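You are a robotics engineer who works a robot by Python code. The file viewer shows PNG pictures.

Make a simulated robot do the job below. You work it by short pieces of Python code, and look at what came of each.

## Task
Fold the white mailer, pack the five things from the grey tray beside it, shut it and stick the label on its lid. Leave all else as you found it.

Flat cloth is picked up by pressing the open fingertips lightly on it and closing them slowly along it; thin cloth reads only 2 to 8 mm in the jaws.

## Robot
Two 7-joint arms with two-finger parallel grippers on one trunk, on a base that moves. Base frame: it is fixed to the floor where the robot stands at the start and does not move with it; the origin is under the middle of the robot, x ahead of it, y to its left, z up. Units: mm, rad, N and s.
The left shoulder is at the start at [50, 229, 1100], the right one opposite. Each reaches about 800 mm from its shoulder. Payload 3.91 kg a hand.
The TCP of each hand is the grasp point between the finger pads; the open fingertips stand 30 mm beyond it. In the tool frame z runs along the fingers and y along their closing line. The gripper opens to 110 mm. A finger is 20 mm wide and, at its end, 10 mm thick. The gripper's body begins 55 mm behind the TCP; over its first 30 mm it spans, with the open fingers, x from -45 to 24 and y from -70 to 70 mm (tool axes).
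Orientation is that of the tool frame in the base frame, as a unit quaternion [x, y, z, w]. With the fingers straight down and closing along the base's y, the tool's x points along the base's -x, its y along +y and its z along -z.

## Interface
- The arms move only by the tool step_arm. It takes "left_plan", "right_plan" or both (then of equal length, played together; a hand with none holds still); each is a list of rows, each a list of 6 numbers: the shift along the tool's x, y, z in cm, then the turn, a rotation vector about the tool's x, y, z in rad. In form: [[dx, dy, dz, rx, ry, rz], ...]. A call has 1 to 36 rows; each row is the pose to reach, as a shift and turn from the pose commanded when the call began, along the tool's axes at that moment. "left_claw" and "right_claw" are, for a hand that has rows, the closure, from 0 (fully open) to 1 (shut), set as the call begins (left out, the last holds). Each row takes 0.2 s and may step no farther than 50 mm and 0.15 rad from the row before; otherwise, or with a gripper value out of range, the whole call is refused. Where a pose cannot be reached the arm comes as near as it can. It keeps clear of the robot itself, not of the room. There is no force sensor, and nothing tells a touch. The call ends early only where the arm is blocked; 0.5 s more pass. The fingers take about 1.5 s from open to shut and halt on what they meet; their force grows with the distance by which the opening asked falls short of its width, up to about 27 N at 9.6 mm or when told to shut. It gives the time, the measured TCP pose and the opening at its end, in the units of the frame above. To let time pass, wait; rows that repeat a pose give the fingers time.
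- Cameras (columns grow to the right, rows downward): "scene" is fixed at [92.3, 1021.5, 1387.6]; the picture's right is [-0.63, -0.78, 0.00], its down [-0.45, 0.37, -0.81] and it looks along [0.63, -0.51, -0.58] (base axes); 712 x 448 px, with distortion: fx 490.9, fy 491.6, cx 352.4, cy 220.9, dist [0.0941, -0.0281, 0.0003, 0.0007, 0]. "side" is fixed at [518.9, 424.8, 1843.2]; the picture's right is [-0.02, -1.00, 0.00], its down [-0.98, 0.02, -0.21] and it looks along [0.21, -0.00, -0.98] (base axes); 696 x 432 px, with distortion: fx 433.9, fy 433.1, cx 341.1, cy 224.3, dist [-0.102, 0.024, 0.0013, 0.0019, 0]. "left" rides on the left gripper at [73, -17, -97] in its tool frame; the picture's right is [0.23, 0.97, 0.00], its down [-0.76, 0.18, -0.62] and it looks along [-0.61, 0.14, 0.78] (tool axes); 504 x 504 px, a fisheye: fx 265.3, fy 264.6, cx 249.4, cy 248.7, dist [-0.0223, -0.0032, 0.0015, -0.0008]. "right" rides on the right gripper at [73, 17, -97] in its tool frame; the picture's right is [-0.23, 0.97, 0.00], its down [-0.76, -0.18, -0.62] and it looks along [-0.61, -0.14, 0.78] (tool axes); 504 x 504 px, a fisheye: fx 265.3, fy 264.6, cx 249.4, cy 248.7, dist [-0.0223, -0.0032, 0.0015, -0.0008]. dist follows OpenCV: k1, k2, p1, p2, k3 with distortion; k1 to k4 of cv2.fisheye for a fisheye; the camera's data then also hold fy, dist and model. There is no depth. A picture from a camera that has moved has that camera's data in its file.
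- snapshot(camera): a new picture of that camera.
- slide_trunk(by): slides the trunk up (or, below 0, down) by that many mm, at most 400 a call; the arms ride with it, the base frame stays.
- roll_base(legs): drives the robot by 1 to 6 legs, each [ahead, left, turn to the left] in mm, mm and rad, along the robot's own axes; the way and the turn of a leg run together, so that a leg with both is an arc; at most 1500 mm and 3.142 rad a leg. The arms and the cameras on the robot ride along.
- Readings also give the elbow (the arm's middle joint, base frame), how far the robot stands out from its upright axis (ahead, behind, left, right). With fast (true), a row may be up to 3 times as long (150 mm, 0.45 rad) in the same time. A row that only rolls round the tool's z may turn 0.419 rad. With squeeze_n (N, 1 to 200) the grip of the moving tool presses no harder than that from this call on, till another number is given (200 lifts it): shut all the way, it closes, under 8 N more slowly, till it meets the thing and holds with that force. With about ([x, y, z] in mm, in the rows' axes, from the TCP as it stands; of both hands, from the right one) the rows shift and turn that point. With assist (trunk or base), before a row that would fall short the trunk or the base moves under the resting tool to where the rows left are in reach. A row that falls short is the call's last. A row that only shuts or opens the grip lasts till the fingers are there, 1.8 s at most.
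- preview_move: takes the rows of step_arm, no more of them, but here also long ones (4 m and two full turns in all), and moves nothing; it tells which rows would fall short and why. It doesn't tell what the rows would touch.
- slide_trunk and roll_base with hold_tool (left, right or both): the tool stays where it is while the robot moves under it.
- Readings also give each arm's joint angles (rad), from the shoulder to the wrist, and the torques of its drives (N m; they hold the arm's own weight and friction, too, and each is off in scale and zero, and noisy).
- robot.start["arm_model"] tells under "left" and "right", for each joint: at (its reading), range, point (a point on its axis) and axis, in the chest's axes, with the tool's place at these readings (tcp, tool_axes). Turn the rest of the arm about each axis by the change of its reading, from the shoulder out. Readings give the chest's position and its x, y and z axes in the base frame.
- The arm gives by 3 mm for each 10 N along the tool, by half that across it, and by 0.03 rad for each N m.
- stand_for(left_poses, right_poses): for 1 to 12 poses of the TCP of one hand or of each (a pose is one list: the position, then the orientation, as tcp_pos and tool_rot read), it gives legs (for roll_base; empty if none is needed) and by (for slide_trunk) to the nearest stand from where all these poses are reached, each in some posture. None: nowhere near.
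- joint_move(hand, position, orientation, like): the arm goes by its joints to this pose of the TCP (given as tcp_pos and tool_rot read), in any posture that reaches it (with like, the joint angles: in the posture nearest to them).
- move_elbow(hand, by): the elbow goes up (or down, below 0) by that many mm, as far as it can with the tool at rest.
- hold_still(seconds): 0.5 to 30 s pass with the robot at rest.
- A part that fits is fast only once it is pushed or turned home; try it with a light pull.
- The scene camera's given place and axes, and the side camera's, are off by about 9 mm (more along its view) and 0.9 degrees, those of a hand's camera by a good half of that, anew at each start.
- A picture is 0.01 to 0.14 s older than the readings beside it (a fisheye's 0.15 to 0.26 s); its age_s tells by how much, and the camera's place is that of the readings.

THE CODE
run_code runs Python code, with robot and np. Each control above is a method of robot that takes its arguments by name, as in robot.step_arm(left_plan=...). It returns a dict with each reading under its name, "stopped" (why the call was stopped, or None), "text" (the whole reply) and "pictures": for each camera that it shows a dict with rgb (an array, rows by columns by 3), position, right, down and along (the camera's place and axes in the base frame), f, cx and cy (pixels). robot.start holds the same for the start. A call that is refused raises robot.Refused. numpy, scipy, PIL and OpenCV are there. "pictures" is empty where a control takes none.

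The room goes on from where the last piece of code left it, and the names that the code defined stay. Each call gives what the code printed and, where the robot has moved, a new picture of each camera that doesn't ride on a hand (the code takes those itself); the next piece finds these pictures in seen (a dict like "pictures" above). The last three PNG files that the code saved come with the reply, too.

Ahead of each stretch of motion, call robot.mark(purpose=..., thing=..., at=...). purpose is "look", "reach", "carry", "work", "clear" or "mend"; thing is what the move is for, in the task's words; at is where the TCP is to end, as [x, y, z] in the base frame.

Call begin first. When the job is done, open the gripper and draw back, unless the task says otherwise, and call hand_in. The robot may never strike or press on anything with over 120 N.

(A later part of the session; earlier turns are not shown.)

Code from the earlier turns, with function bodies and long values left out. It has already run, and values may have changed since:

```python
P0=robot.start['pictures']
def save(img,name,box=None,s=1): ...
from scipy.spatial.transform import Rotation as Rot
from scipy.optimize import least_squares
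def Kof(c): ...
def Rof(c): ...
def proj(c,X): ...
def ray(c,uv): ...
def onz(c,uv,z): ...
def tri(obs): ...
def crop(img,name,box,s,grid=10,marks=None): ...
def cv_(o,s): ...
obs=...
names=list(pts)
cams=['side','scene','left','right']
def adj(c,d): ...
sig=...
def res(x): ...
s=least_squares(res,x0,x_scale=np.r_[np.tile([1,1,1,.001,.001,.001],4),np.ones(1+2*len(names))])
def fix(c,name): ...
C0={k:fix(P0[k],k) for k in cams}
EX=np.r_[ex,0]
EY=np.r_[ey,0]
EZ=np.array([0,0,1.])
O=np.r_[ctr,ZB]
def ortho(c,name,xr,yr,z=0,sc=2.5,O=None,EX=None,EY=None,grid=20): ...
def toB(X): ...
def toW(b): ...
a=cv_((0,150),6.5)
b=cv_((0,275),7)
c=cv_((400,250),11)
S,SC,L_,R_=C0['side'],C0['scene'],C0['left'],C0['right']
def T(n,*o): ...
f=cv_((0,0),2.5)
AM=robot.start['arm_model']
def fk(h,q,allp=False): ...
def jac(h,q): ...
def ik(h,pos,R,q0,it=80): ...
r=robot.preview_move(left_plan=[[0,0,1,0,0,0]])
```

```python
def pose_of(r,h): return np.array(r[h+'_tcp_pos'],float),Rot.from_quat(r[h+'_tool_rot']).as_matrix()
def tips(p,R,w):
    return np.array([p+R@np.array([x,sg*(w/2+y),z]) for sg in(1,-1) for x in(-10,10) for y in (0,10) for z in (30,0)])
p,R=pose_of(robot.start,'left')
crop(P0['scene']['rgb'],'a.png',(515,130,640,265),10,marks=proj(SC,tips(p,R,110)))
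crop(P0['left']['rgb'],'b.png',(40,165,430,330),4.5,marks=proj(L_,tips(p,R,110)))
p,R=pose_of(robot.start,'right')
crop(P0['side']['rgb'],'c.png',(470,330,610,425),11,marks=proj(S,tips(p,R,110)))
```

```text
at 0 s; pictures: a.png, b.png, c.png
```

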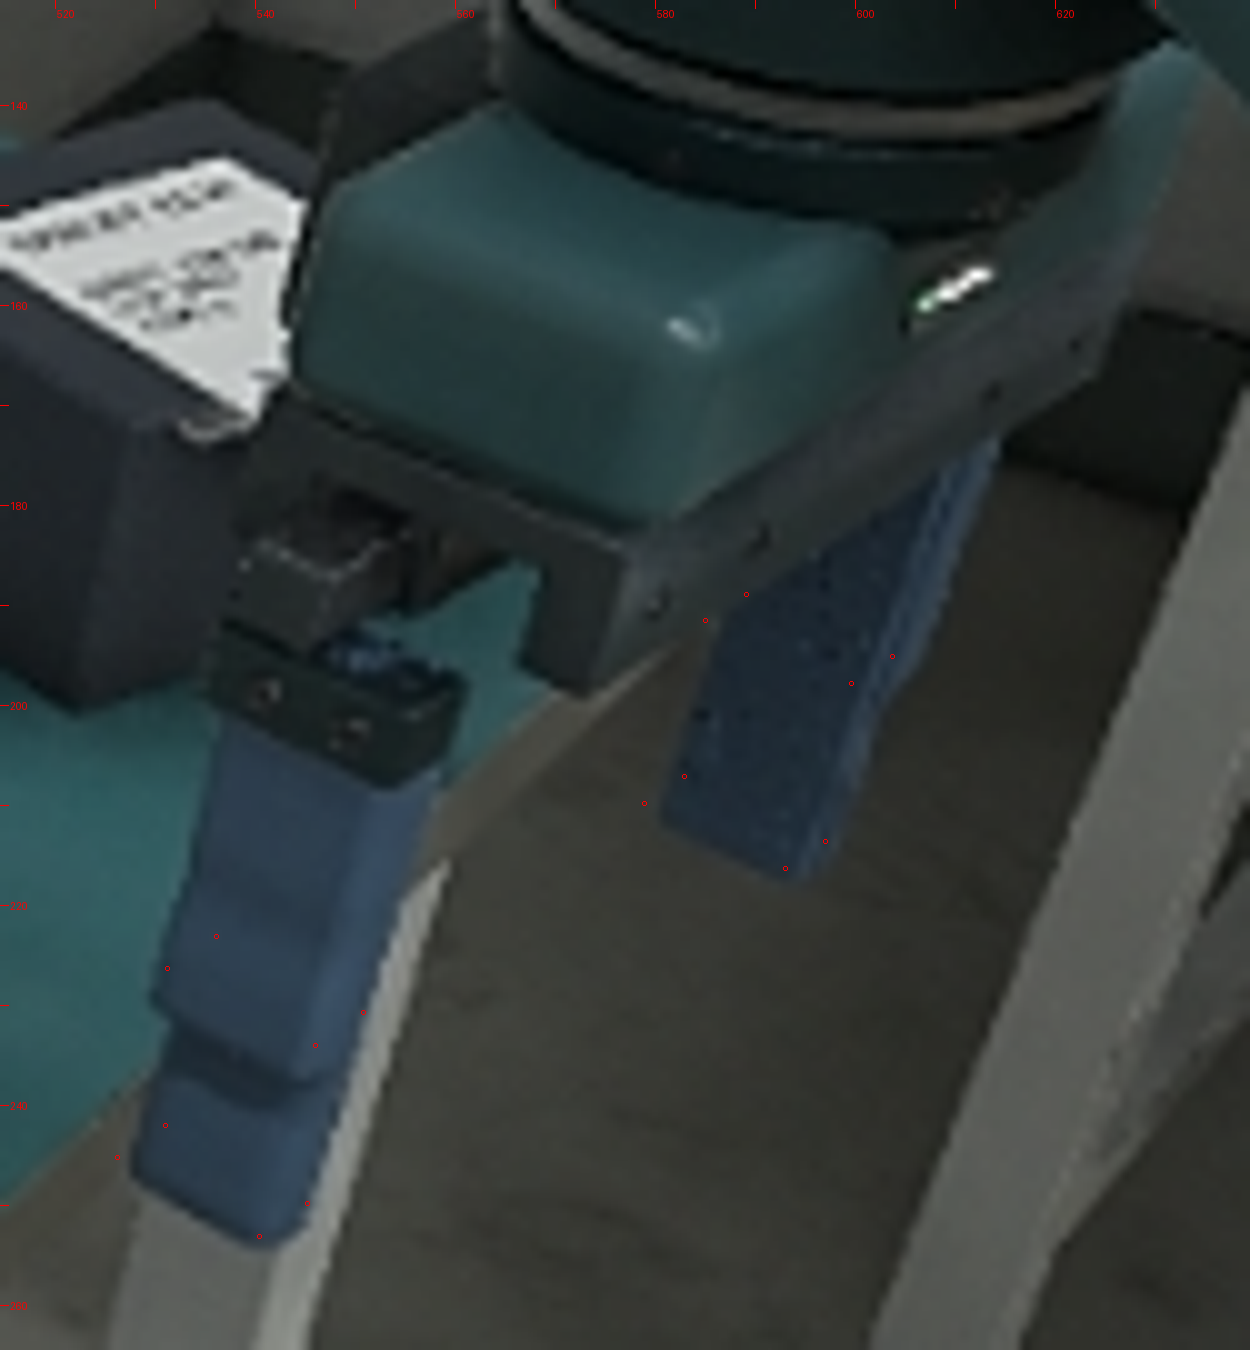

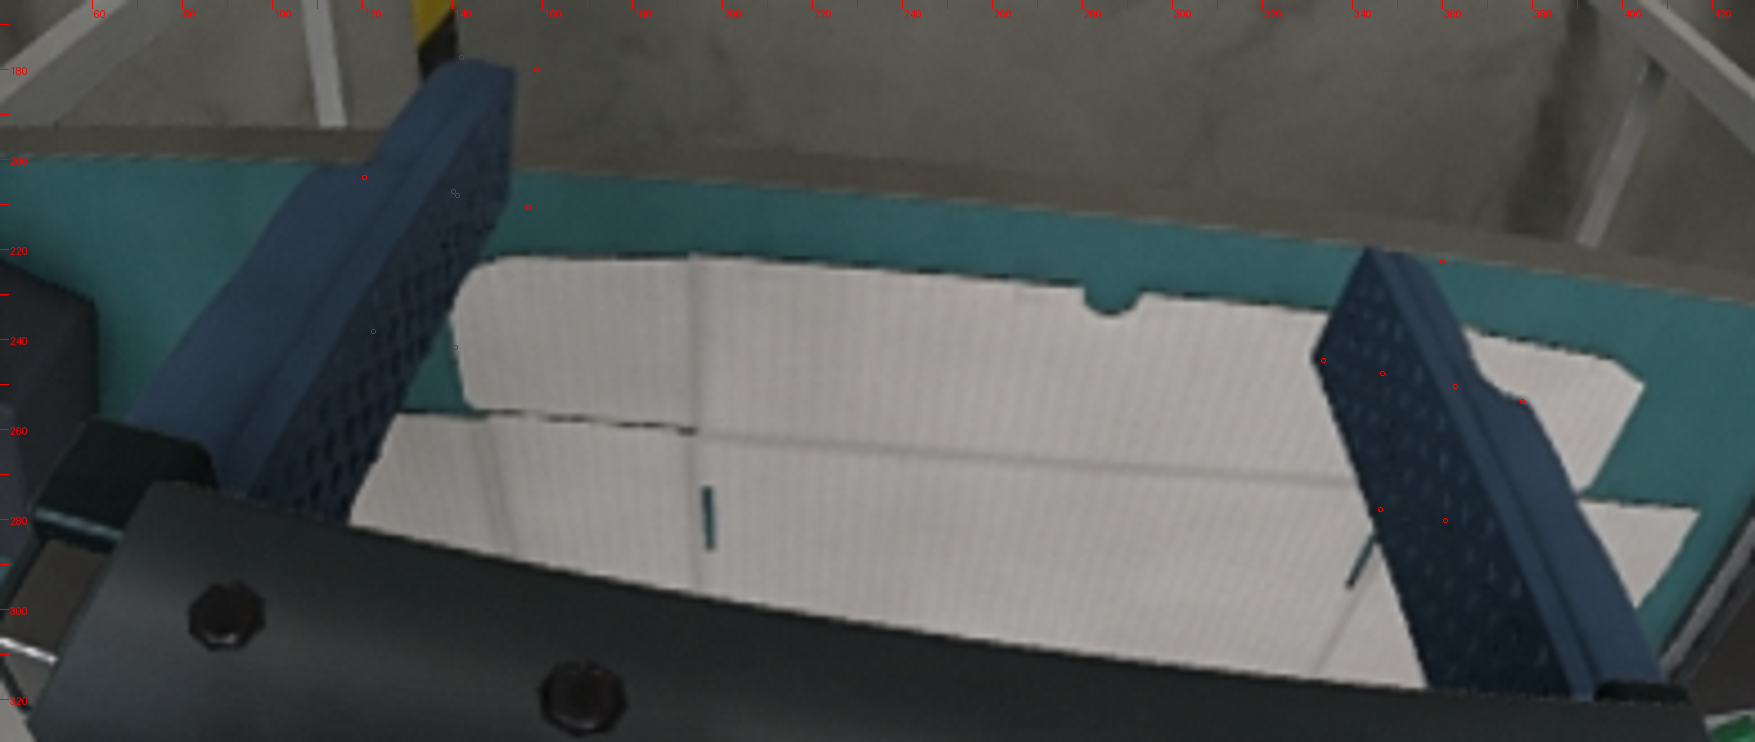

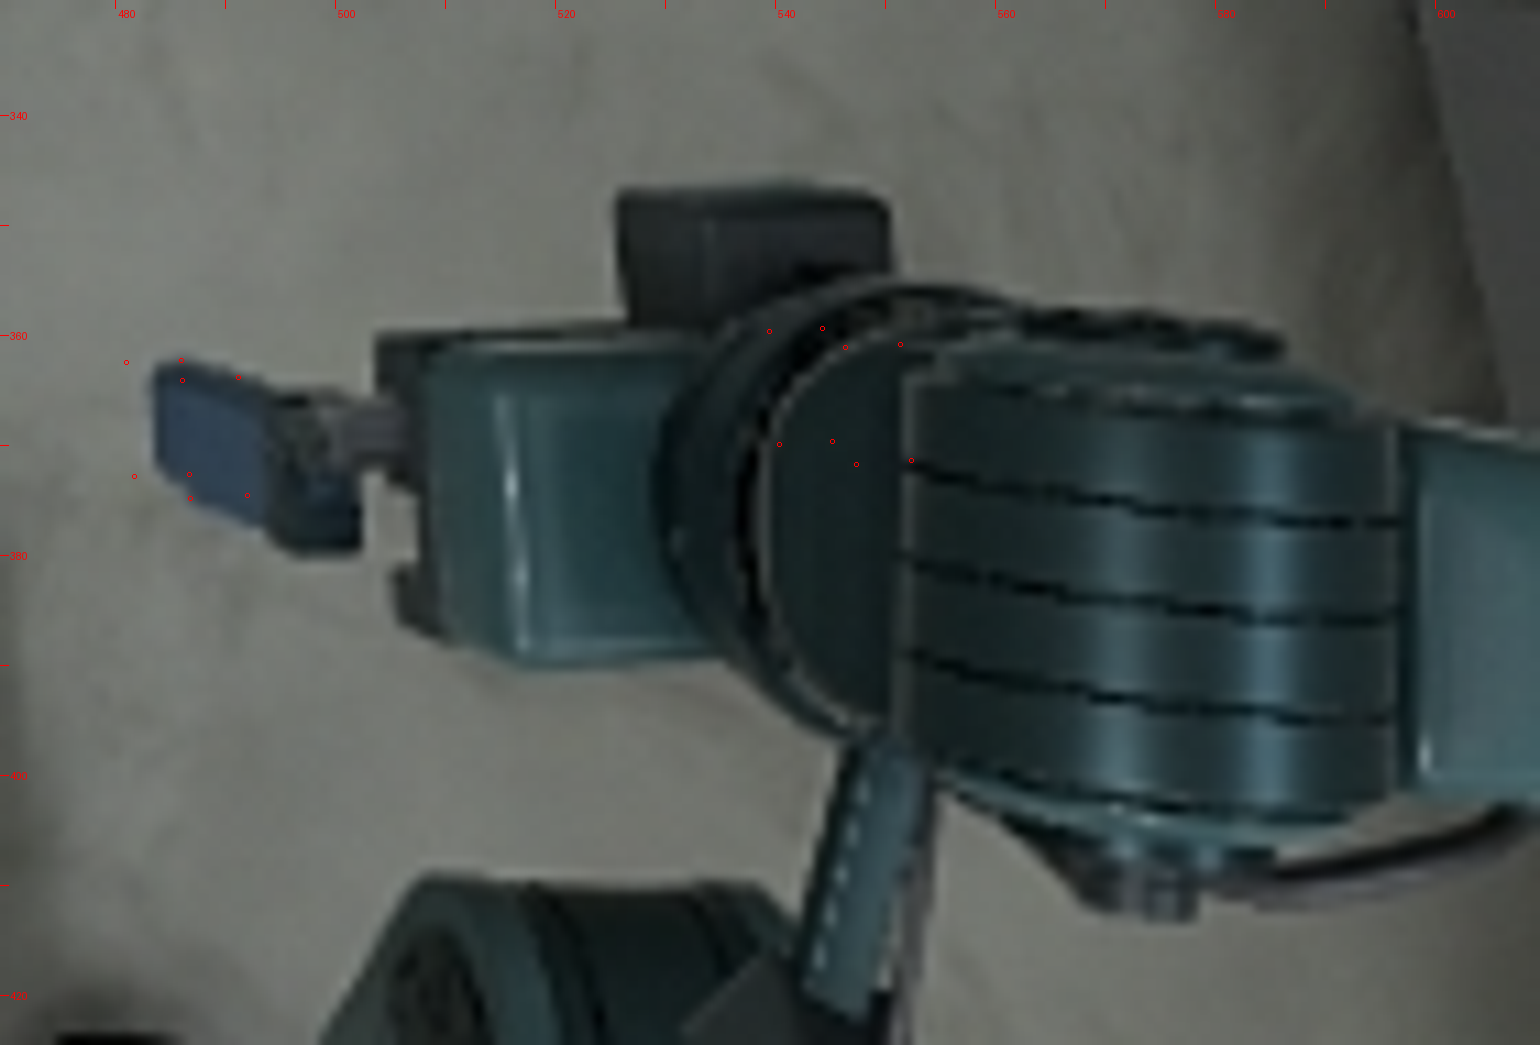

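```python
f2=cv_((0,0),2)
for n,o in dict(kneeL=[(L_,f2(265,62)),(S,f(1085,1075))],kneeL2=[(L_,f2(292,55)),(SC,f(1625,1050))],kneeR=[(R_,f2(305,65)),(S,f(1272,1075))]).items():
    X,e=tri(o);print(n,X.round(),np.round(e))
sc=cv_((515,130),10);lc=cv_((40,165),4.5);rc=cv_((150,170),7);sd=cv_((470,330),11)
pl,Rl=pose_of(robot.start,'left');pr,Rr=pose_of(robot.start,'right')
known=[('scene',pl+Rl@[-10,-55,30],sc(662,820),1.0),('scene',pl+Rl@[10,-55,30],sc(797,884),1.0),
('left',pl+Rl@[10,-55,30],lc(516,69),1.),('left',pl+Rl@[-10,-55,30],lc(510,188),1.5),('left',pl+Rl@[10,55,30],lc(1370,247),1.),('left',pl+Rl@[-10,55,30],lc(1311,357),1.),
('right',pr+Rr@[10,55,30],rc(1303,40),1.),('right',pr+Rr@[-10,55,30],rc(1317,248),1.),('right',pr+Rr@[10,-55,30],f2(301,430),1.),('right',pr+Rr@[-10,-55,30],f2(324,480),1.),
('side',pr+Rr@[0,63,30],sd(152,418),.7)]
def res2(x):
    out=list(res(x));C={k:adj(P0[k],x[6*i:6*i+6]) for i,k in enumerate(cams)}
    for cn,X,p,sg in known: out+=list((proj(C[cn],X)[0]-p)/sg)
    return np.array(out)
s2=least_squares(res2,s.x,x_scale=np.r_[np.tile([1,1,1,.001,.001,.001],4),np.ones(1+2*len(names))])
print(s2.cost,s2.x[:24].reshape(4,6),s2.x[24],s2.fun[-22:].round(1))
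cov=np.linalg.inv(s2.jac.T@s2.jac);print(np.sqrt(np.diag(cov))[24:29])
XY2=dict(zip(names,s2.x[25:].reshape(-1,2)))
ctr2=(XY2['LB']+XY2['LF']+XY2['RB']+XY2['RF'])/4
ey2=(XY2['iLf']+XY2['iLn']-XY2['iRf']-XY2['iRn']);print(ctr2,np.linalg.norm(ey2)/4,np.degrees(np.arctan2(-ey2[0],ey2[1])))
```

```text
kneeL [160. 136. 422.] [2. 2.]
kneeL2 [162. 193. 462.] [8. 8.]
kneeR [ 151. -101.  416.] [2. 2.]
24.79828263995681 [[-2.59   0.845  8.206 -0.007  0.007 -0.001]
 [-3.556 -2.323 -1.431 -0.012  0.002  0.009]
 [ 1.554 -0.541 -0.414 -0.006  0.003 -0.002]
 [ 3.114  1.576 -0.992 -0.     0.003 -0.003]] 777.3474528052911 [-0.5 -0.6  0.2 -0.5  0.7 -0.8  0.3  2.3 -0.3 -1.3 -0.1  0.1  0.1 -0.2  0.1  1.  -0.5 -0.6  0.7  0.2  0.6  0.7]
[1.331 1.998 2.246 1.856 2.194]
[640.584 597.69 ] 320.4819008079852 7.262911594079028
at 0 s; pictures: none, as the robot has not moved
```

```python
s=s2;DC={k:s.x[6*i:6*i+6].copy() for i,k in enumerate(cams)}
ZB=s.x[24];ang=np.arctan2(-ey2[0],ey2[1])
EX=np.array([np.cos(ang),np.sin(ang),0]);EY=np.array([-np.sin(ang),np.cos(ang),0]);O=np.r_[ctr2,ZB]
RB_=np.c_[EX,EY,EZ]
C0={k:fix(P0[k],k) for k in cams}
LAST=robot.start;CMD={}
def sync(r,hs=('left','right')):
    for h in hs:
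        p,R=pose_of(r,h);CMD[h]=(toB(p),RB_.T@R)
def meas(h,r=None):
    p,R=pose_of(r or LAST,h);return toB(p),RB_.T@R
def drive(u,v,dth=0,**kw):
    global LAST
    x,y,th=LAST['robot x, y, heading'];T_=toW([u,v,0])[:2];t=ang+dth-th
    d=T_-[x,y];a_=th+t/2;k=np.sinc(t/2/np.pi)
    leg=[float((d[0]*np.cos(a_)+d[1]*np.sin(a_))/k),float((-d[0]*np.sin(a_)+d[1]*np.cos(a_))/k),float(t)]
    r=robot.roll_base(legs=[leg],**kw);LAST=r;print(r['stopped'],r['robot x, y, heading'],toB([*r['robot x, y, heading'][:2],0]));return r
robot.mark(purpose='reach',thing='white mailer',at=[float(x) for x in toW([-45,79,210])])
r=drive(-455,0);print(r['text']);sync(r)
```

```text
None [191.7, 537.9, 0.121] [-452.841   -2.561 -777.347]
time: 5.3
left_tcp_pos: [450.3, 1054.4, 1022.0]
left_tool_rot: [-0.06, 0.998, 0.0, 0.0]
left_width: 110.1
left_joint angles: [-0.536, 1.475, 0.976, 1.913, 1.641, -2.011, 0.29]
left_joint torques: [5.06, 10.11, 5.64, -0.5, 0.03, 0.0, -0.03]
left_elbow: [180.8, 1079.7, 1085.3]
right_tcp_pos: [589.0, 666.9, 988.8]
right_tool_rot: [-0.061, 0.998, 0.0, 0.0]
right_width: 110.1
right_joint angles: [1.806, 0.021, -1.595, 1.468, -1.333, 1.576, -1.696]
right_joint torques: [18.4, 1.22, 6.84, 0.0, -0.15, 0.12, 0.15]
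right_elbow: [567.3, 365.2, 1172.7]
trunk travel left (down, up): [-320.0, 183.0]
robot x, y, heading: [191.7, 537.9, 0.121]
stands out: [454.0, 295.0, 595.0, 295.0]
chest position: [193.2, 539.0, 1100.4]
chest axes: [[0.9926, 0.1214, -0.0002], [-0.1214, 0.9926, 0.0001], [0.0002, -0.0001, 1.0]]
at 5 s; pictures: scene, side
```

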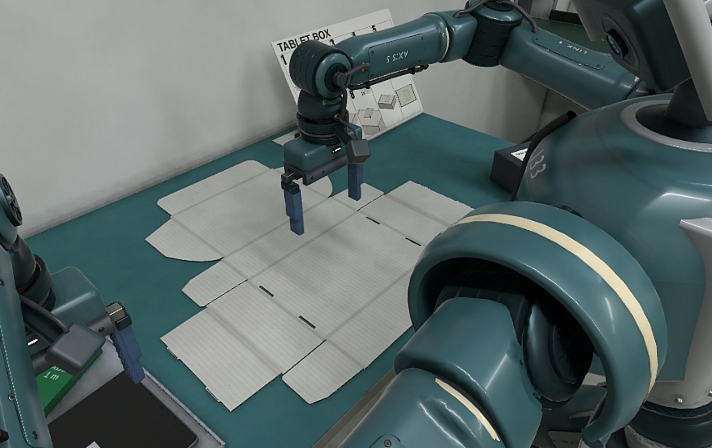

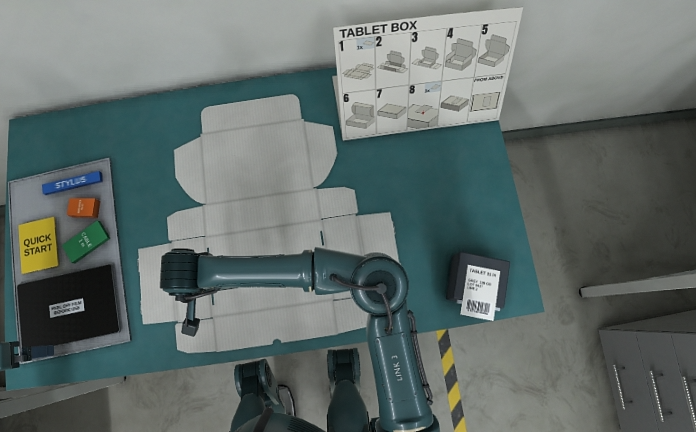

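```python
def snap(n):
    r=robot.snapshot(camera=n);return r['pictures'][n]
P1={'left':snap('left'),'right':snap('right'),'scene':seen['scene'],'side':seen['side']};R1=LAST
save(P1['left']['rgb'],'a.png',None,3);save(P1['right']['rgb'],'b.png',None,3)
p,R=pose_of(LAST,'right')
crop(P1['scene']['rgb'],'c.png',(265,110,385,245),10,marks=proj(fix(P1['scene'],'scene'),tips(p,R,110)))
```

```text
at 5 s; pictures: a.png, b.png, c.png
```

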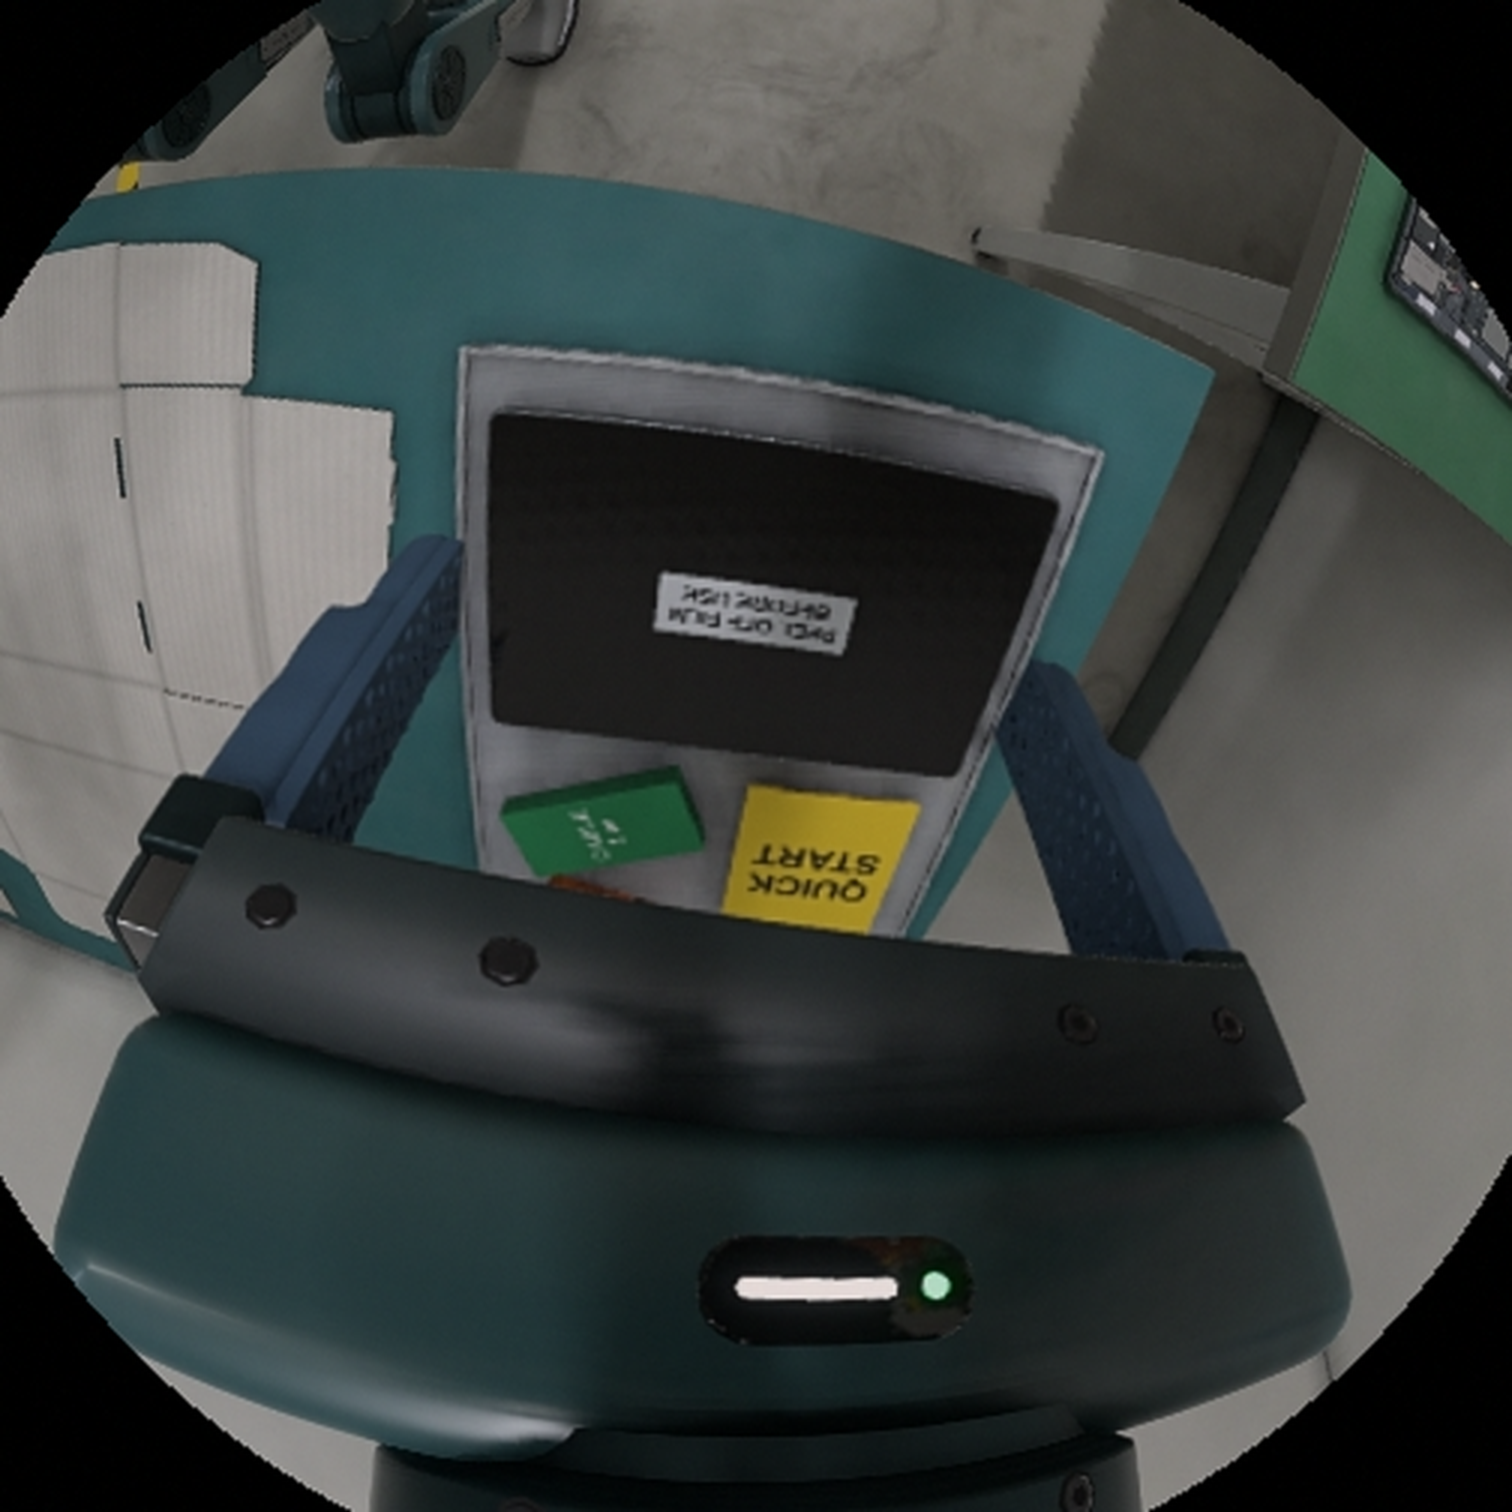

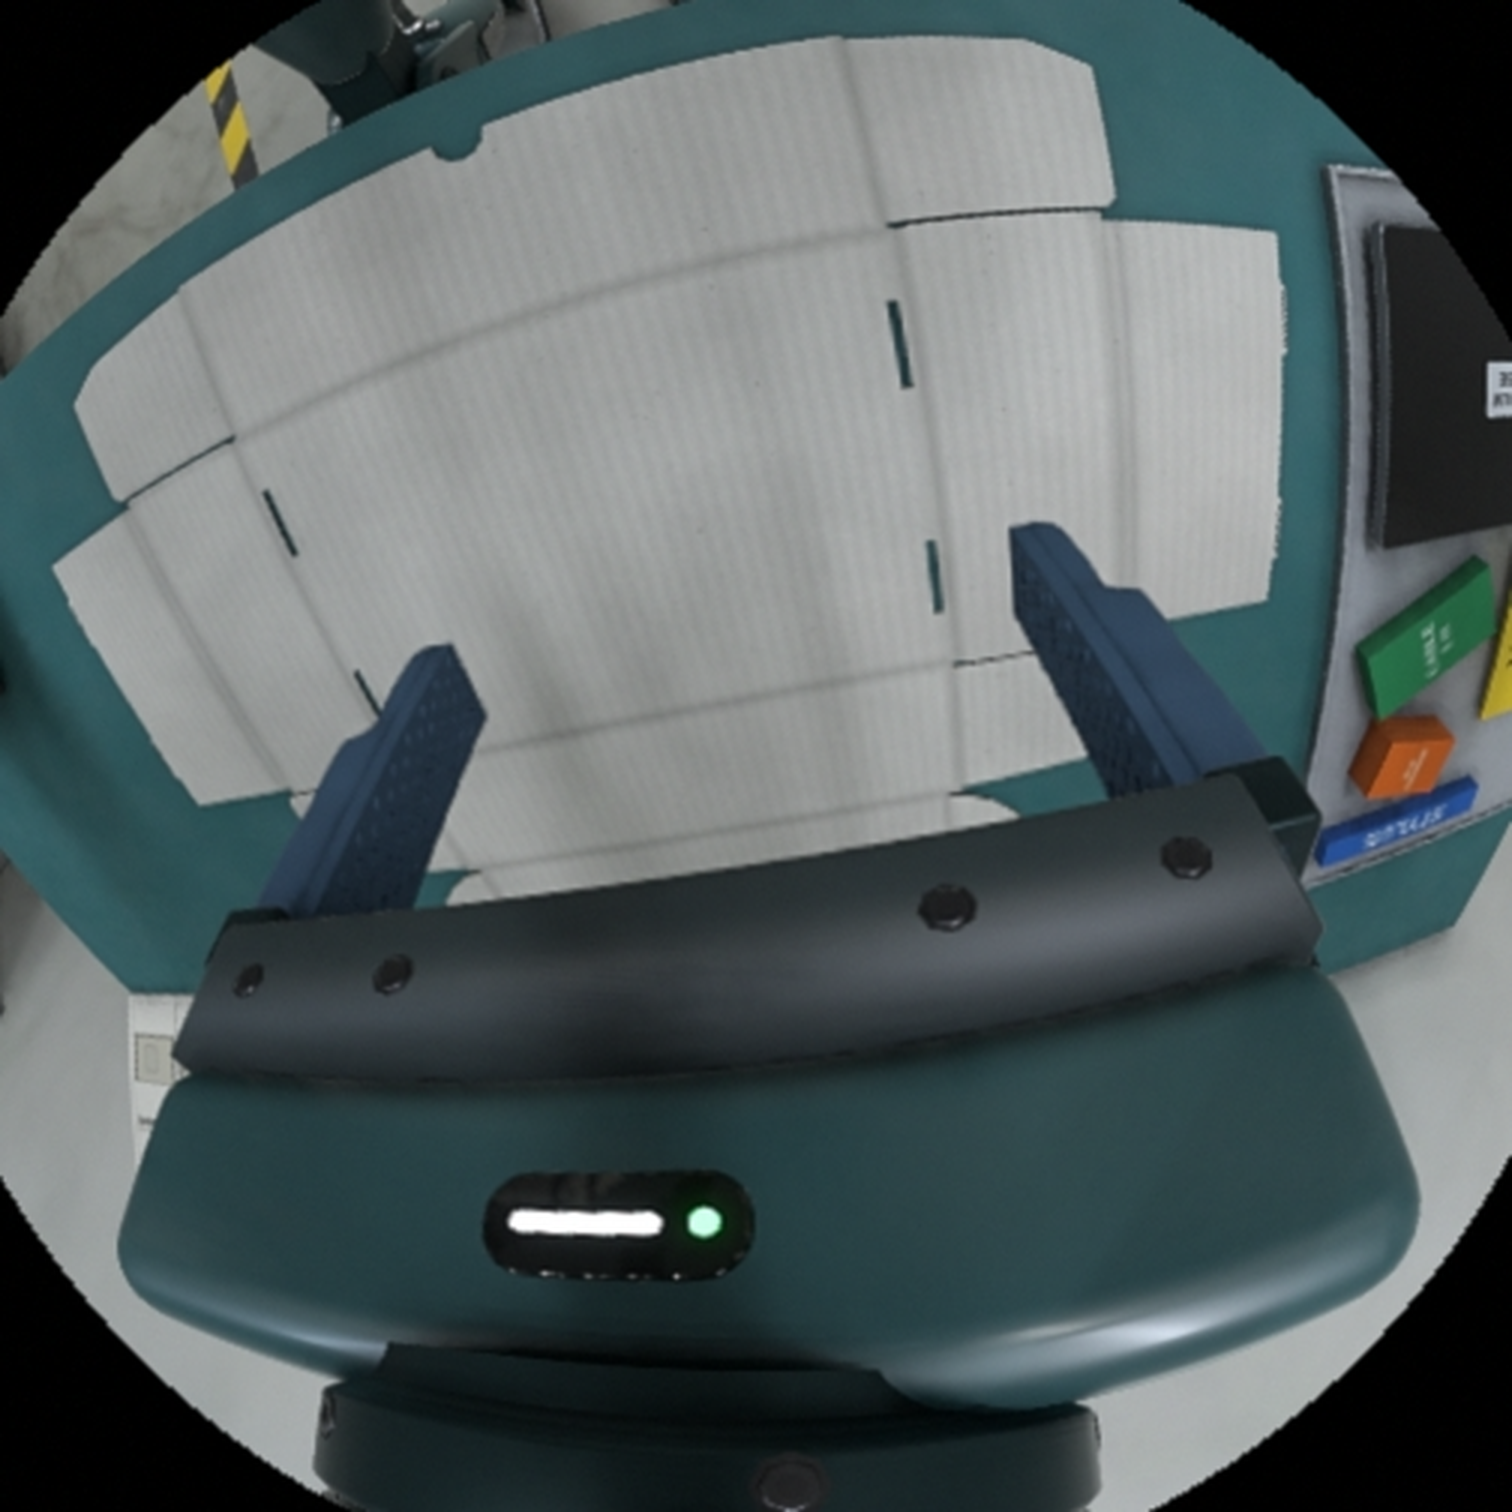

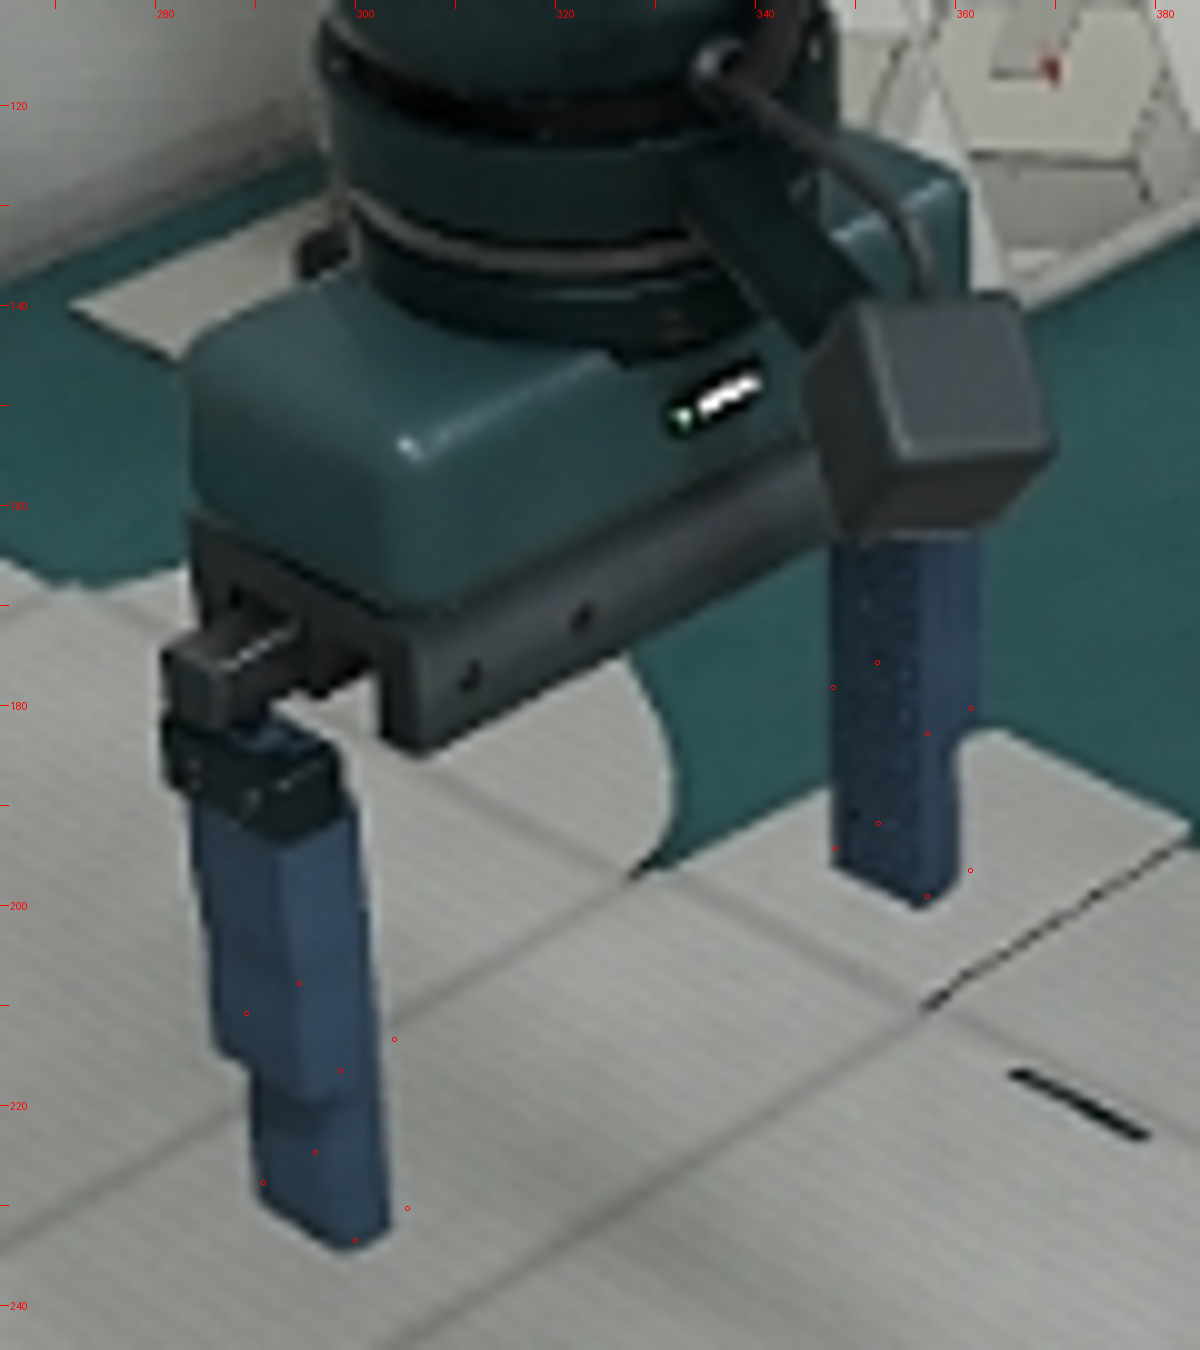

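```python
f3=cv_((0,0),3)
views=[(cn,P0[cn],{k:p for c_,k,p in obs if c_==cn}) for cn in cams]
views.append(('right',P1['right'],{k:f3(*p) for k,p in dict(sLFn=(892,302),sLFf=(907,387),sLBn=(931,541),sLBf=(939,612),sRFn=(266,491),sRFf=(295,555),sRBn=(358,671),LF=(888,225),RF=(235,438),LB=(954,664),fwL=(843,37),fwR=(180,290),efL=(1092,66),efR=(74,405),iLn=(1276,233),iLf=(1268,599),iRn=(52,567),iRf=(200,805)).items()}))
views.append(('left',P1['left'],{k:f3(*p) for k,p in dict(sLFn=(117,438),sLFf=(123,497),sLBn=(140,602),sLBf=(149,651),LF=(120,385),fwL=(120,243),efL=(258,262),iLn=(392,411),LB=(165,692)).items()}))
p1,R1_=pose_of(R1,'right');sc2=cv_((265,110),10)
known2=known+[('scene',p1+R1_@[-10,-55,30],sc2(832,866),.7),('scene',p1+R1_@[10,-55,30],sc2(920,910),.7),('scene',p1+R1_@[10,55,30],sc2(392,1227),1.)]
nN=len(names)
def res3(x):
    z=x[24];XY=x[25:25+2*nN].reshape(-1,2);ex_=x[25+2*nN:].reshape(-1,6);out=[]
    for j,(cn,c,ob) in enumerate(views):
        i=cams.index(cn);C=adj(c,x[6*i:6*i+6]+ex_[j])
        uv=proj(C,[[*XY[names.index(k)],z] for k in ob]);out+=list(((uv-np.array(list(ob.values())))/.4).ravel())
        out+=list(ex_[j]/(np.array([.7]*3+[.001]*3) if cn in('left','right') else np.array([.01]*3+[1e-5]*3)))
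    for i,k in enumerate(cams): out+=list(x[6*i:6*i+6]/sig[k])
    C={k:adj(P0[k],x[6*i:6*i+6]) for i,k in enumerate(cams)}
    for cn,X,p,sg in known2: out+=list((proj(C[cn],X)[0]-p)/sg)
    return np.array(out)
x0=np.r_[s2.x,np.zeros(6*len(views))]
s3=least_squares(res3,x0,x_scale=np.r_[np.tile([1,1,1,.001,.001,.001],4),np.ones(1+2*nN),np.tile([1,1,1,.001,.001,.001],len(views))])
print(s3.cost,len(s3.fun),s3.x[:24].reshape(4,6),s3.x[24],s3.x[25+2*nN:].reshape(-1,6))
cov=np.linalg.inv(s3.jac.T@s3.jac);print(np.sqrt(np.diag(cov))[24:29])
XY3=dict(zip(names,s3.x[25:25+2*nN].reshape(-1,2)))
ctr3=(XY3['LB']+XY3['LF']+XY3['RB']+XY3['RF'])/4
ey3=(XY3['iLf']+XY3['iLn']-XY3['iRf']-XY3['iRn']);print(ctr3,np.linalg.norm(ey3)/4,np.degrees(np.arctan2(-ey3[0],ey3[1])))
DC={k:s3.x[6*i:6*i+6].copy() for i,k in enumerate(cams)}
ZB=s3.x[24];ang=np.arctan2(-ey3[0],ey3[1])
EX=np.array([np.cos(ang),np.sin(ang),0]);EY=np.array([-np.sin(ang),np.cos(ang),0]);O=np.r_[ctr3,ZB];RB_=np.c_[EX,EY,EZ]
for k in names: print(k,toB([*XY3[k],ZB]).round(1)[:2],end='; ')
sync(LAST);print(CMD)
```

```text
41.926979662091455 276 [[-1.204  0.498  9.104 -0.009  0.006  0.   ]
 [-3.935 -3.719 -0.966 -0.013  0.004  0.01 ]
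 [ 1.33  -0.244 -0.261 -0.004  0.003  0.   ]
 [ 2.89   1.681 -1.776 -0.002  0.005 -0.005]] 778.4823352106248 [[-0.    -0.     0.    -0.    -0.     0.   ]
 [ 0.     0.    -0.    -0.     0.     0.   ]
 [-0.271  0.571 -0.387 -0.     0.    -0.   ]
 [-0.109 -0.126  0.074  0.    -0.    -0.   ]
 [-0.132  1.1   -0.462 -0.001  0.    -0.   ]
 [-0.452 -0.15   0.176  0.    -0.     0.   ]]
[0.735 0.895 0.686 0.836 0.663]
[639.71 597.  ] 320.1329671271393 7.198647046182664
sLBf [ 71.1 141.9]; sLBn [ 35.1 142. ]; sLFf [-34.3 141.9]; sLFn [-70.3 141.9]; sRBf [  71.5 -141.7]; sRBn [  35.2 -142. ]; sRFf [ -34.4 -142.1]; sRFn [ -70.4 -142.4]; iLf [ 93.6 320. ]; iLn [-92.9 319.8]; iRf [  93.7 -320.2]; iRn [ -93.  -320.5]; LB [101.3 146.7]; LF [-101.2  146.5]; RB [ 100.8 -146.4]; RF [-100.9 -146.8]; fwL [-181.5  146.2]; fwR [-181.4 -145.9]; lfL [343.9 211.5]; lfR [ 344.9 -211.1]; lidL [376.5 137.6]; lidR [ 376.9 -138.3]; ebL [164.3 240.3]; ebR [ 164.3 -241. ]; efL [-164.1  240.4]; efR [-164.  -240.4]; {'left': (array([-130.6  ,  477.53 ,  243.518]), array([[-1.   ,  0.006,  0.   ],
       [ 0.006,  1.   ,  0.   ],
       [ 0.   ,  0.   , -1.   ]])), 'right': (array([-41.551,  75.704, 210.318]), array([[-1.   ,  0.004,  0.   ],
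       [ 0.004,  1.   ,  0.   ],
       [ 0.   ,  0.   , -1.   ]]))}
at 5 s; pictures: none, as the robot has not moved
```

```python
from scipy.interpolate import PchipInterpolator,CubicSpline
from scipy.spatial.transform import Slerp
A=lambda *x:np.array(x,float)
def unit(v): v=np.array(v,float);return v/np.linalg.norm(v)
def Rzx(z,x):
    z=unit(z);x=np.array(x,float);x=unit(x-z*(x@z));return np.c_[x,np.cross(z,x),z]
def Rzy(z,y):
    z=unit(z);y=np.array(y,float);y=unit(y-z*(y@z));return np.c_[np.cross(y,z),y,z]
def ru(d): return Rot.from_rotvec([np.radians(d),0,0]).as_matrix()
def rv(d): return Rot.from_rotvec([0,np.radians(d),0]).as_matrix()
def rw(d): return Rot.from_rotvec([0,0,np.radians(d)]).as_matrix()
RD=Rzx([0,0,-1],[-1,0,0])
def at(pt,R,tool=(0,0,30)): return (np.array(pt,float)-R@np.array(tool,float),R)
def rdiff(a,b): return Rot.from_matrix(a.T@b).magnitude()
def flow(wps,v=36,w=.125,n=None,ein=1.,eout=1.,wz=None):
    """smooth rows through poses wps (first = present pose)"""
    wps=[w_ for i,w_ in enumerate(wps) if i==0 or np.linalg.norm(w_[0]-wps[i-1][0])>1e-6 or rdiff(w_[1],wps[i-1][1])>1e-6]
    if len(wps)==1: return [wps[0]]*(n or 1)
    d=[max(np.linalg.norm(b[0]-a[0])/v,rdiff(a[1],b[1])/w) for a,b in zip(wps,wps[1:])]
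    t=np.r_[0,np.cumsum(d)]
    P=PchipInterpolator(t,np.array([p for p,_ in wps]))
    q=Rot.from_matrix([R for _,R in wps]).as_quat()
    for i in range(1,len(q)):
        if q[i]@q[i-1]<0:q[i]*=-1
    Q=PchipInterpolator(t,q)
    tt=np.linspace(0,t[-1],400);pp=P(tt);rr=Rot.from_quat(Q(tt))
    ds=np.maximum(np.linalg.norm(np.diff(pp,axis=0),axis=1)/v,(rr[:-1].inv()*rr[1:]).magnitude()/w)+1e-9
    S_=np.r_[0,np.cumsum(ds)];L=S_[-1]
    N=n or max(1,int(np.ceil(L+.6*(ein+eout))))
    k=np.arange(N)+.5;sp=np.minimum(1,np.minimum((k+.15)/(1.5*ein+1e-6),(N-k+.15)/(1.5*eout+1e-6)))
    ss=np.cumsum(sp)/sp.sum()*L;ts=np.interp(ss,S_,tt)
    return [(P(x),Rot.from_quat(Q(x)).as_matrix()) for x in ts]
def rows_of(c,ps):
    return [[float(x) for x in np.r_[c[1].T@(p-c[0])/10,Rot.from_matrix(c[1].T@R).as_rotvec()]] for p,R in ps]
def stepcheck(c,ps):
    al=[c]+list(ps)
    return max(np.linalg.norm(b[0]-a[0]) for a,b in zip(al,al[1:])),max(rdiff(a[1],b[1]) for a,b in zip(al,al[1:]))
def prev(left=None,right=None):
    out=[]
    for h,ps in(('left',left),('right',right)):
        if ps:
            ps2=ps if len(ps)<=36 else [ps[int(round(i))] for i in np.linspace(0,len(ps)-1,36)]
            try: t=robot.preview_move(**{h+'_plan':rows_of(CMD[h],ps2)})['text']
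            except robot.Refused as e: t='REFUSED '+str(e)
            out.append(t);print(h,len(ps),'rows; step',np.round(stepcheck(CMD[h],ps),3),t)
    return all('every row is in reach' in t for t in out)
def status(r=None):
    r=r or LAST
    for h in('left','right'):
        p,R=meas(h,r);c=CMD[h]
        print(h,'tcp',p.round(1),'err',(p-c[0]).round(1),'rot err',Rot.from_matrix(R@c[1].T).as_rotvec().round(3),'w',r[h+'_width'],'q',np.round(r[h+'_joint angles'],2),'elb',toB(r[h+'_elbow']).round())
    print('t',r['time'],'stopped',r['stopped'],'chest',toB(r['chest position']).round())
CLAW={'left':0,'right':0}
def go(left=None,right=None,lc=None,rc=None,check=True,quiet=False,**kw):
    global LAST
    n=max(len(left or []),len(right or []))
    pl={h:list(ps)+[ps[-1]]*(n-len(ps)) for h,ps in(('left',left),('right',right)) if ps}
    if check and not prev(left,right): raise RuntimeError('preview failed')
    k=int(np.ceil(n/36));cut=np.linspace(0,n,k+1).round().astype(int)
    for i0,i1 in zip(cut,cut[1:]):
        a=dict(kw)
        for h,ps in pl.items():
            a[h+'_plan']=rows_of(CMD[h],ps[i0:i1]);cl=lc if h=='left' else rc
            if cl is not None and i0==0: a[h+'_claw']=float(cl);CLAW[h]=cl
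        r=robot.step_arm(**a);LAST=r
        if r['stopped']:
            print('STOPPED',r['stopped']);print(r['text'])
            for h in pl: CMD[h]=pl[h][i1-1]
            status();raise RuntimeError('stopped')
        for h in pl: CMD[h]=pl[h][i1-1]
    if not quiet: status()
    return r
def mark(purpose,thing,p): robot.mark(purpose=purpose,thing=thing,at=[float(x) for x in toW(p)])
def claw(w): return float(np.clip(1-w/110,0,1))
# right: camera outside (-v), +y finger is the near one
Rf=rv(-2)@Rzx([0,0,-1],[0,-1,0]);print(Rf)
NT=(0,55,30)
print(at([-187.5,-110,0],Rf,NT), at([-187.5,-110,0],Rf,NT)[0]+Rf@[0,-55,30])
RL=RD
pR=flow([CMD['right'],at([-187,-100,50],Rf,NT),at([-187.5,-110,8],Rf,NT)],n=16)+flow([at([-187.5,-110,8],Rf,NT),at([-187.5,-110,-3.5],Rf,NT)],n=3,ein=0)
pL=flow([CMD['left'],at([-15,100,70],RL),at([-10,70,8],RL)],n=16)+flow([at([-10,70,8],RL),at([-10,70,-5.5],RL)],n=3,ein=0)
prev(pL,pR)
print(min(np.linalg.norm(a[0]-b[0]) for a,b in zip(pL,pR)))
```

```text
[[ 0.    -0.999  0.035]
 [-1.     0.     0.   ]
 [ 0.    -0.035 -0.999]]
(array([-133.58 , -110.   ,   31.901]), array([[ 0.   , -0.999,  0.035],
       [-1.   ,  0.   ,  0.   ],
       [ 0.   , -0.035, -0.999]])) [ -77.567 -110.       3.839]
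left 19 rows; step [33.709  0.001] left hand would fall short: row 11, 12, 13, 14, 15, 16, 17, 18, 19 (row 11: the arm would meet the other arm; short by 13.0 mm and 0.0 rad; the last pose is in reach with the trunk moved by 50.0 mm; with assist the robot looks for a place from which the rows are in reach)
right 19 rows; step [35.797  0.124] right hand would fall short: row 14 (row 14: joint 7 at its end (1 is at the shoulder); short by 20.0 mm and 0.035 rad; another posture of the arm reaches the last pose; with assist the robot looks for a place from which the rows are in reach)
215.6812619122525
at 5 s; pictures: scene, side
```

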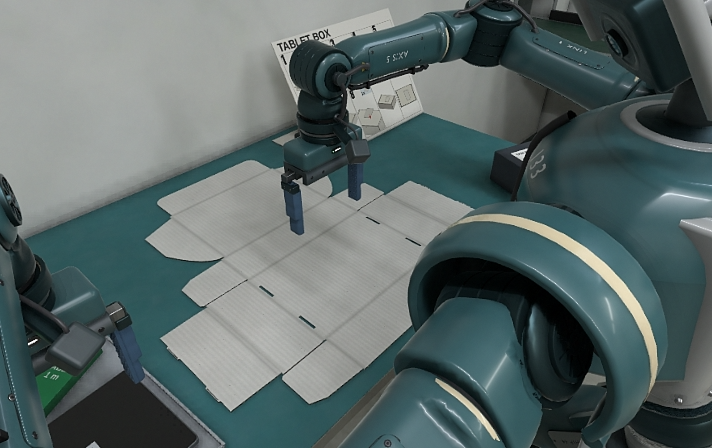

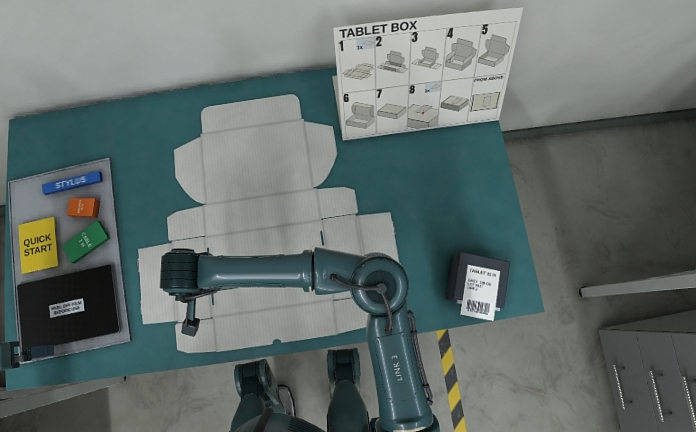

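```python
def prev(left=None,right=None):
    n=max(len(left or []),len(right or []));a={}
    idx=range(n) if n<=36 else [int(round(i)) for i in np.linspace(0,n-1,36)]
    for h,ps in(('left',left),('right',right)):
        if ps:
            ps=list(ps)+[ps[-1]]*(n-len(ps));a[h+'_plan']=rows_of(CMD[h],[ps[i] for i in idx])
            sc_=stepcheck(CMD[h],ps);print(h,n,'rows; step',np.round(sc_,3),end=' | ')
    try: t=robot.preview_move(**a)['text']
    except robot.Refused as e: t='REFUSED '+str(e)
    print(t);return 'fall short' not in t and 'REFUSED' not in t
Rf=rv(-2)@Rzx([0,0,-1],[0,1,0]);NT=(0,-55,30);VF=-122
print(at([-187.5,VF,0],Rf,NT)[0]+Rf@[0,55,30])
pR=flow([CMD['right'],at([-187,VF+10,50],Rf,NT),at([-187.5,VF,8],Rf,NT)],n=16)+flow([at([-187.5,VF,8],Rf,NT),at([-187.5,VF,-3.5],Rf,NT)],n=3,ein=0)
pL=flow([CMD['left'],at([-15,105,70],RL),at([-10,74,8],RL)],n=16)+flow([at([-10,74,8],RL),at([-10,74,-5.5],RL)],n=3,ein=0)
if prev(pL,pR):
    mark('reach','white mailer',pR[-1][0]);go(pL,pR,check=False)
    print(LAST['text'])
    HL=snap('left');HR=snap('right');save(HL['rgb'],'a.png',None,2);save(HR['rgb'],'b.png',None,2)
```

```text
[ -77.567 -122.       3.839]
left 19 rows; step [33.422  0.001] | right 19 rows; step [35.706  0.124] | left hand would fall short: row 13, 14, 15, 16, 17, 18, 19 (row 13: joint 1, 2 at its end (1 is at the shoulder); short by 24.0 mm and 0.0 rad; the last pose is in reach with the trunk moved by 50.0 mm; with assist the robot looks for a place from which the rows are in reach)
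at 5 s; pictures: scene, side
```

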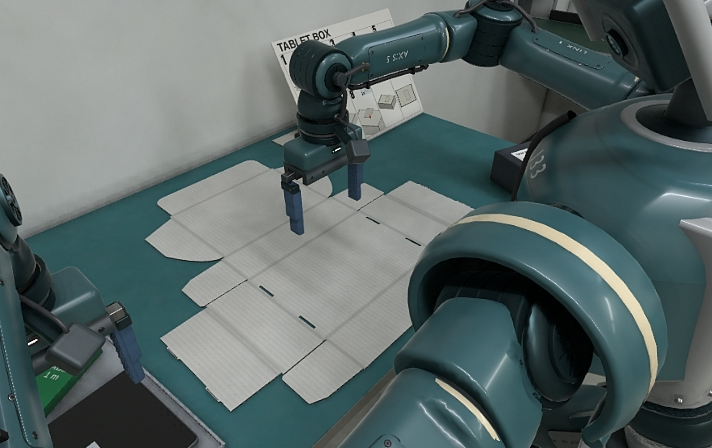

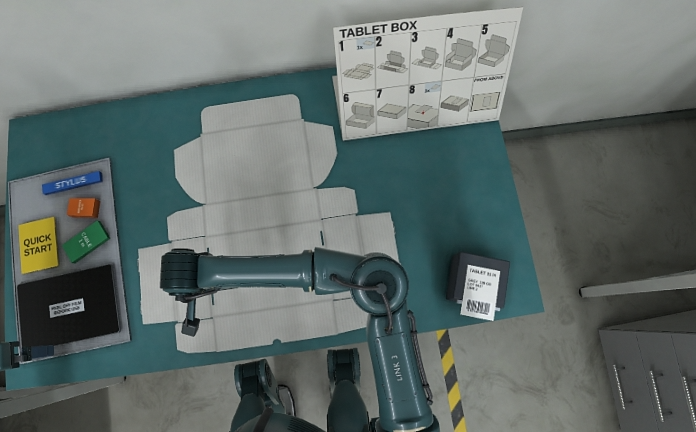

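```python
def chest(r=None):
    r=r or LAST;return np.array(r['chest position']),np.array(r['chest axes']).T
def toC(pose,dch=(0,0,0)):
    cp,cR=chest();cp=cp+RB_@np.array(dch,float)
    return cR.T@(toW(pose[0])-cp),cR.T@RB_@pose[1]
def sols(h,pose,n=40,dch=(0,0,0),seed=0):
    rng=np.random.default_rng(seed);lo,hi=np.array(AM[h]['range']).T;out=[]
    p,R=toC(pose,dch)
    for i in range(n):
        q,e,er,el=ik(h,p,R,rng.uniform(lo,hi),it=70)
        if e<2 and er<.01 and not any(np.abs(q-o[0]).max()<.3 for o in out): out.append((q,el,np.minimum(q-lo,hi-q).min()))
    for q,el,m in sorted(out,key=lambda o:-o[2]): print(q.round(2),'elb',el.round(),'margin',round(m,2))
    return out
def track(h,ps,q0=None,dch=(0,0,0),every=3):
    q=np.array(LAST[h+'_joint angles'] if q0 is None else q0);lo,hi=np.array(AM[h]['range']).T
    for i,ps_ in enumerate(ps):
        q,e,er,el=ik(h,*toC(ps_,dch),q,it=22)
        if i%every==0 or i==len(ps)-1 or e>2: print(i,q.round(2),'elb',el.round(),'m',np.minimum(q-lo,hi-q).min().round(2),'e',round(e,1))
    return q
sols('left',pL[-1]);track('left',pL);print();sols('right',pR[-1]);track('right',pR)
```

```text
[ 1.36  0.47 -1.64  1.7  -1.78  1.43 -1.89] elb [328. 353. -61.] margin 0.58
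[ 1.3   0.48 -1.57  1.7   1.32 -1.48  1.24] elb [325. 353. -76.] margin 0.53
0 [-0.47  1.5   0.89  1.94  1.67 -1.99  0.34] elb [ 58. 539. -12.] m 0.02 e 0.0
3 [-0.26  1.89  0.43  2.04  1.92 -1.57  0.58] elb [ 94. 521.  97.] m 0.44 e 0.0
6 [-0.57  2.21  0.61  2.05  2.02 -1.29  0.78] elb [168. 472. 154.] m 0.36 e 0.0
9 [-0.87  2.44  0.82  1.98  1.98 -1.16  1.  ] elb [247. 418. 148.] m 0.13 e 0.0
11 [-1.07  2.57  0.95  1.9   1.89 -1.14  1.13] elb [292. 384. 118.] m 0.0 e 2.8
12 [-1.15  2.57  1.01  1.85  1.82 -1.14  1.19] elb [300. 384. 100.] m 0.0 e 27.1
13 [-1.15  2.57  0.99  1.81  1.8  -1.08  1.23] elb [300. 384.  99.] m 0.0 e 62.7
14 [-1.15  2.57  0.94  1.79  1.77 -1.01  1.27] elb [300. 384.  99.] m 0.0 e 95.0
15 [-1.15  2.57  0.92  1.78  1.75 -0.98  1.29] elb [300. 384.  98.] m 0.0 e 109.1
16 [-1.15  2.57  0.91  1.78  1.75 -0.96  1.29] elb [300. 385.  98.] m 0.0 e 112.9
17 [-1.15  2.57  0.9   1.78  1.74 -0.95  1.29] elb [300. 385.  98.] m 0.0 e 116.8
18 [-1.15  2.57  0.9   1.78  1.74 -0.95  1.3 ] elb [300. 385.  98.] m 0.0 e 118.5

[ 1.13  0.72 -1.51  2.24 -2.01  1.6  -0.07] elb [ 274. -418. -104.] margin 0.27
[ 1.45  0.69 -1.85  2.24 -1.9   1.36  0.03] elb [ 299. -412.  -35.] margin 0.27
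[ 0.89  0.68 -1.25  2.24  1.04 -1.77  2.99] elb [ 251. -409. -154.] margin 0.02
0 [ 1.86  0.04 -1.66  1.5  -1.28  1.52 -1.64] elb [ 348. -222.   88.] m 0.44 e 0.0
3 [ 1.94  0.16 -1.72  1.7  -1.23  1.43 -1.22] elb [ 340. -258.  108.] m 0.56 e 0.0
6 [ 1.95  0.27 -1.74  1.88 -1.26  1.39 -0.79] elb [ 334. -292.  109.] m 0.61 e 0.0
9 [ 1.92  0.39 -1.76  2.05 -1.34  1.37 -0.36] elb [ 328. -329.   96.] m 0.46 e 0.0
12 [ 1.78  0.57 -1.82  2.24 -1.56  1.36  0.03] elb [ 316. -381.   51.] m 0.27 e 0.0
15 [ 1.49  0.69 -1.84  2.26 -1.86  1.36  0.03] elb [ 300. -412.  -25.] m 0.26 e 0.0
18 [ 1.41  0.7  -1.8   2.24 -1.91  1.39  0.02] elb [ 296. -414.  -45.] m 0.27 e 0.0
at 5 s; pictures: none, as the robot has not moved
```

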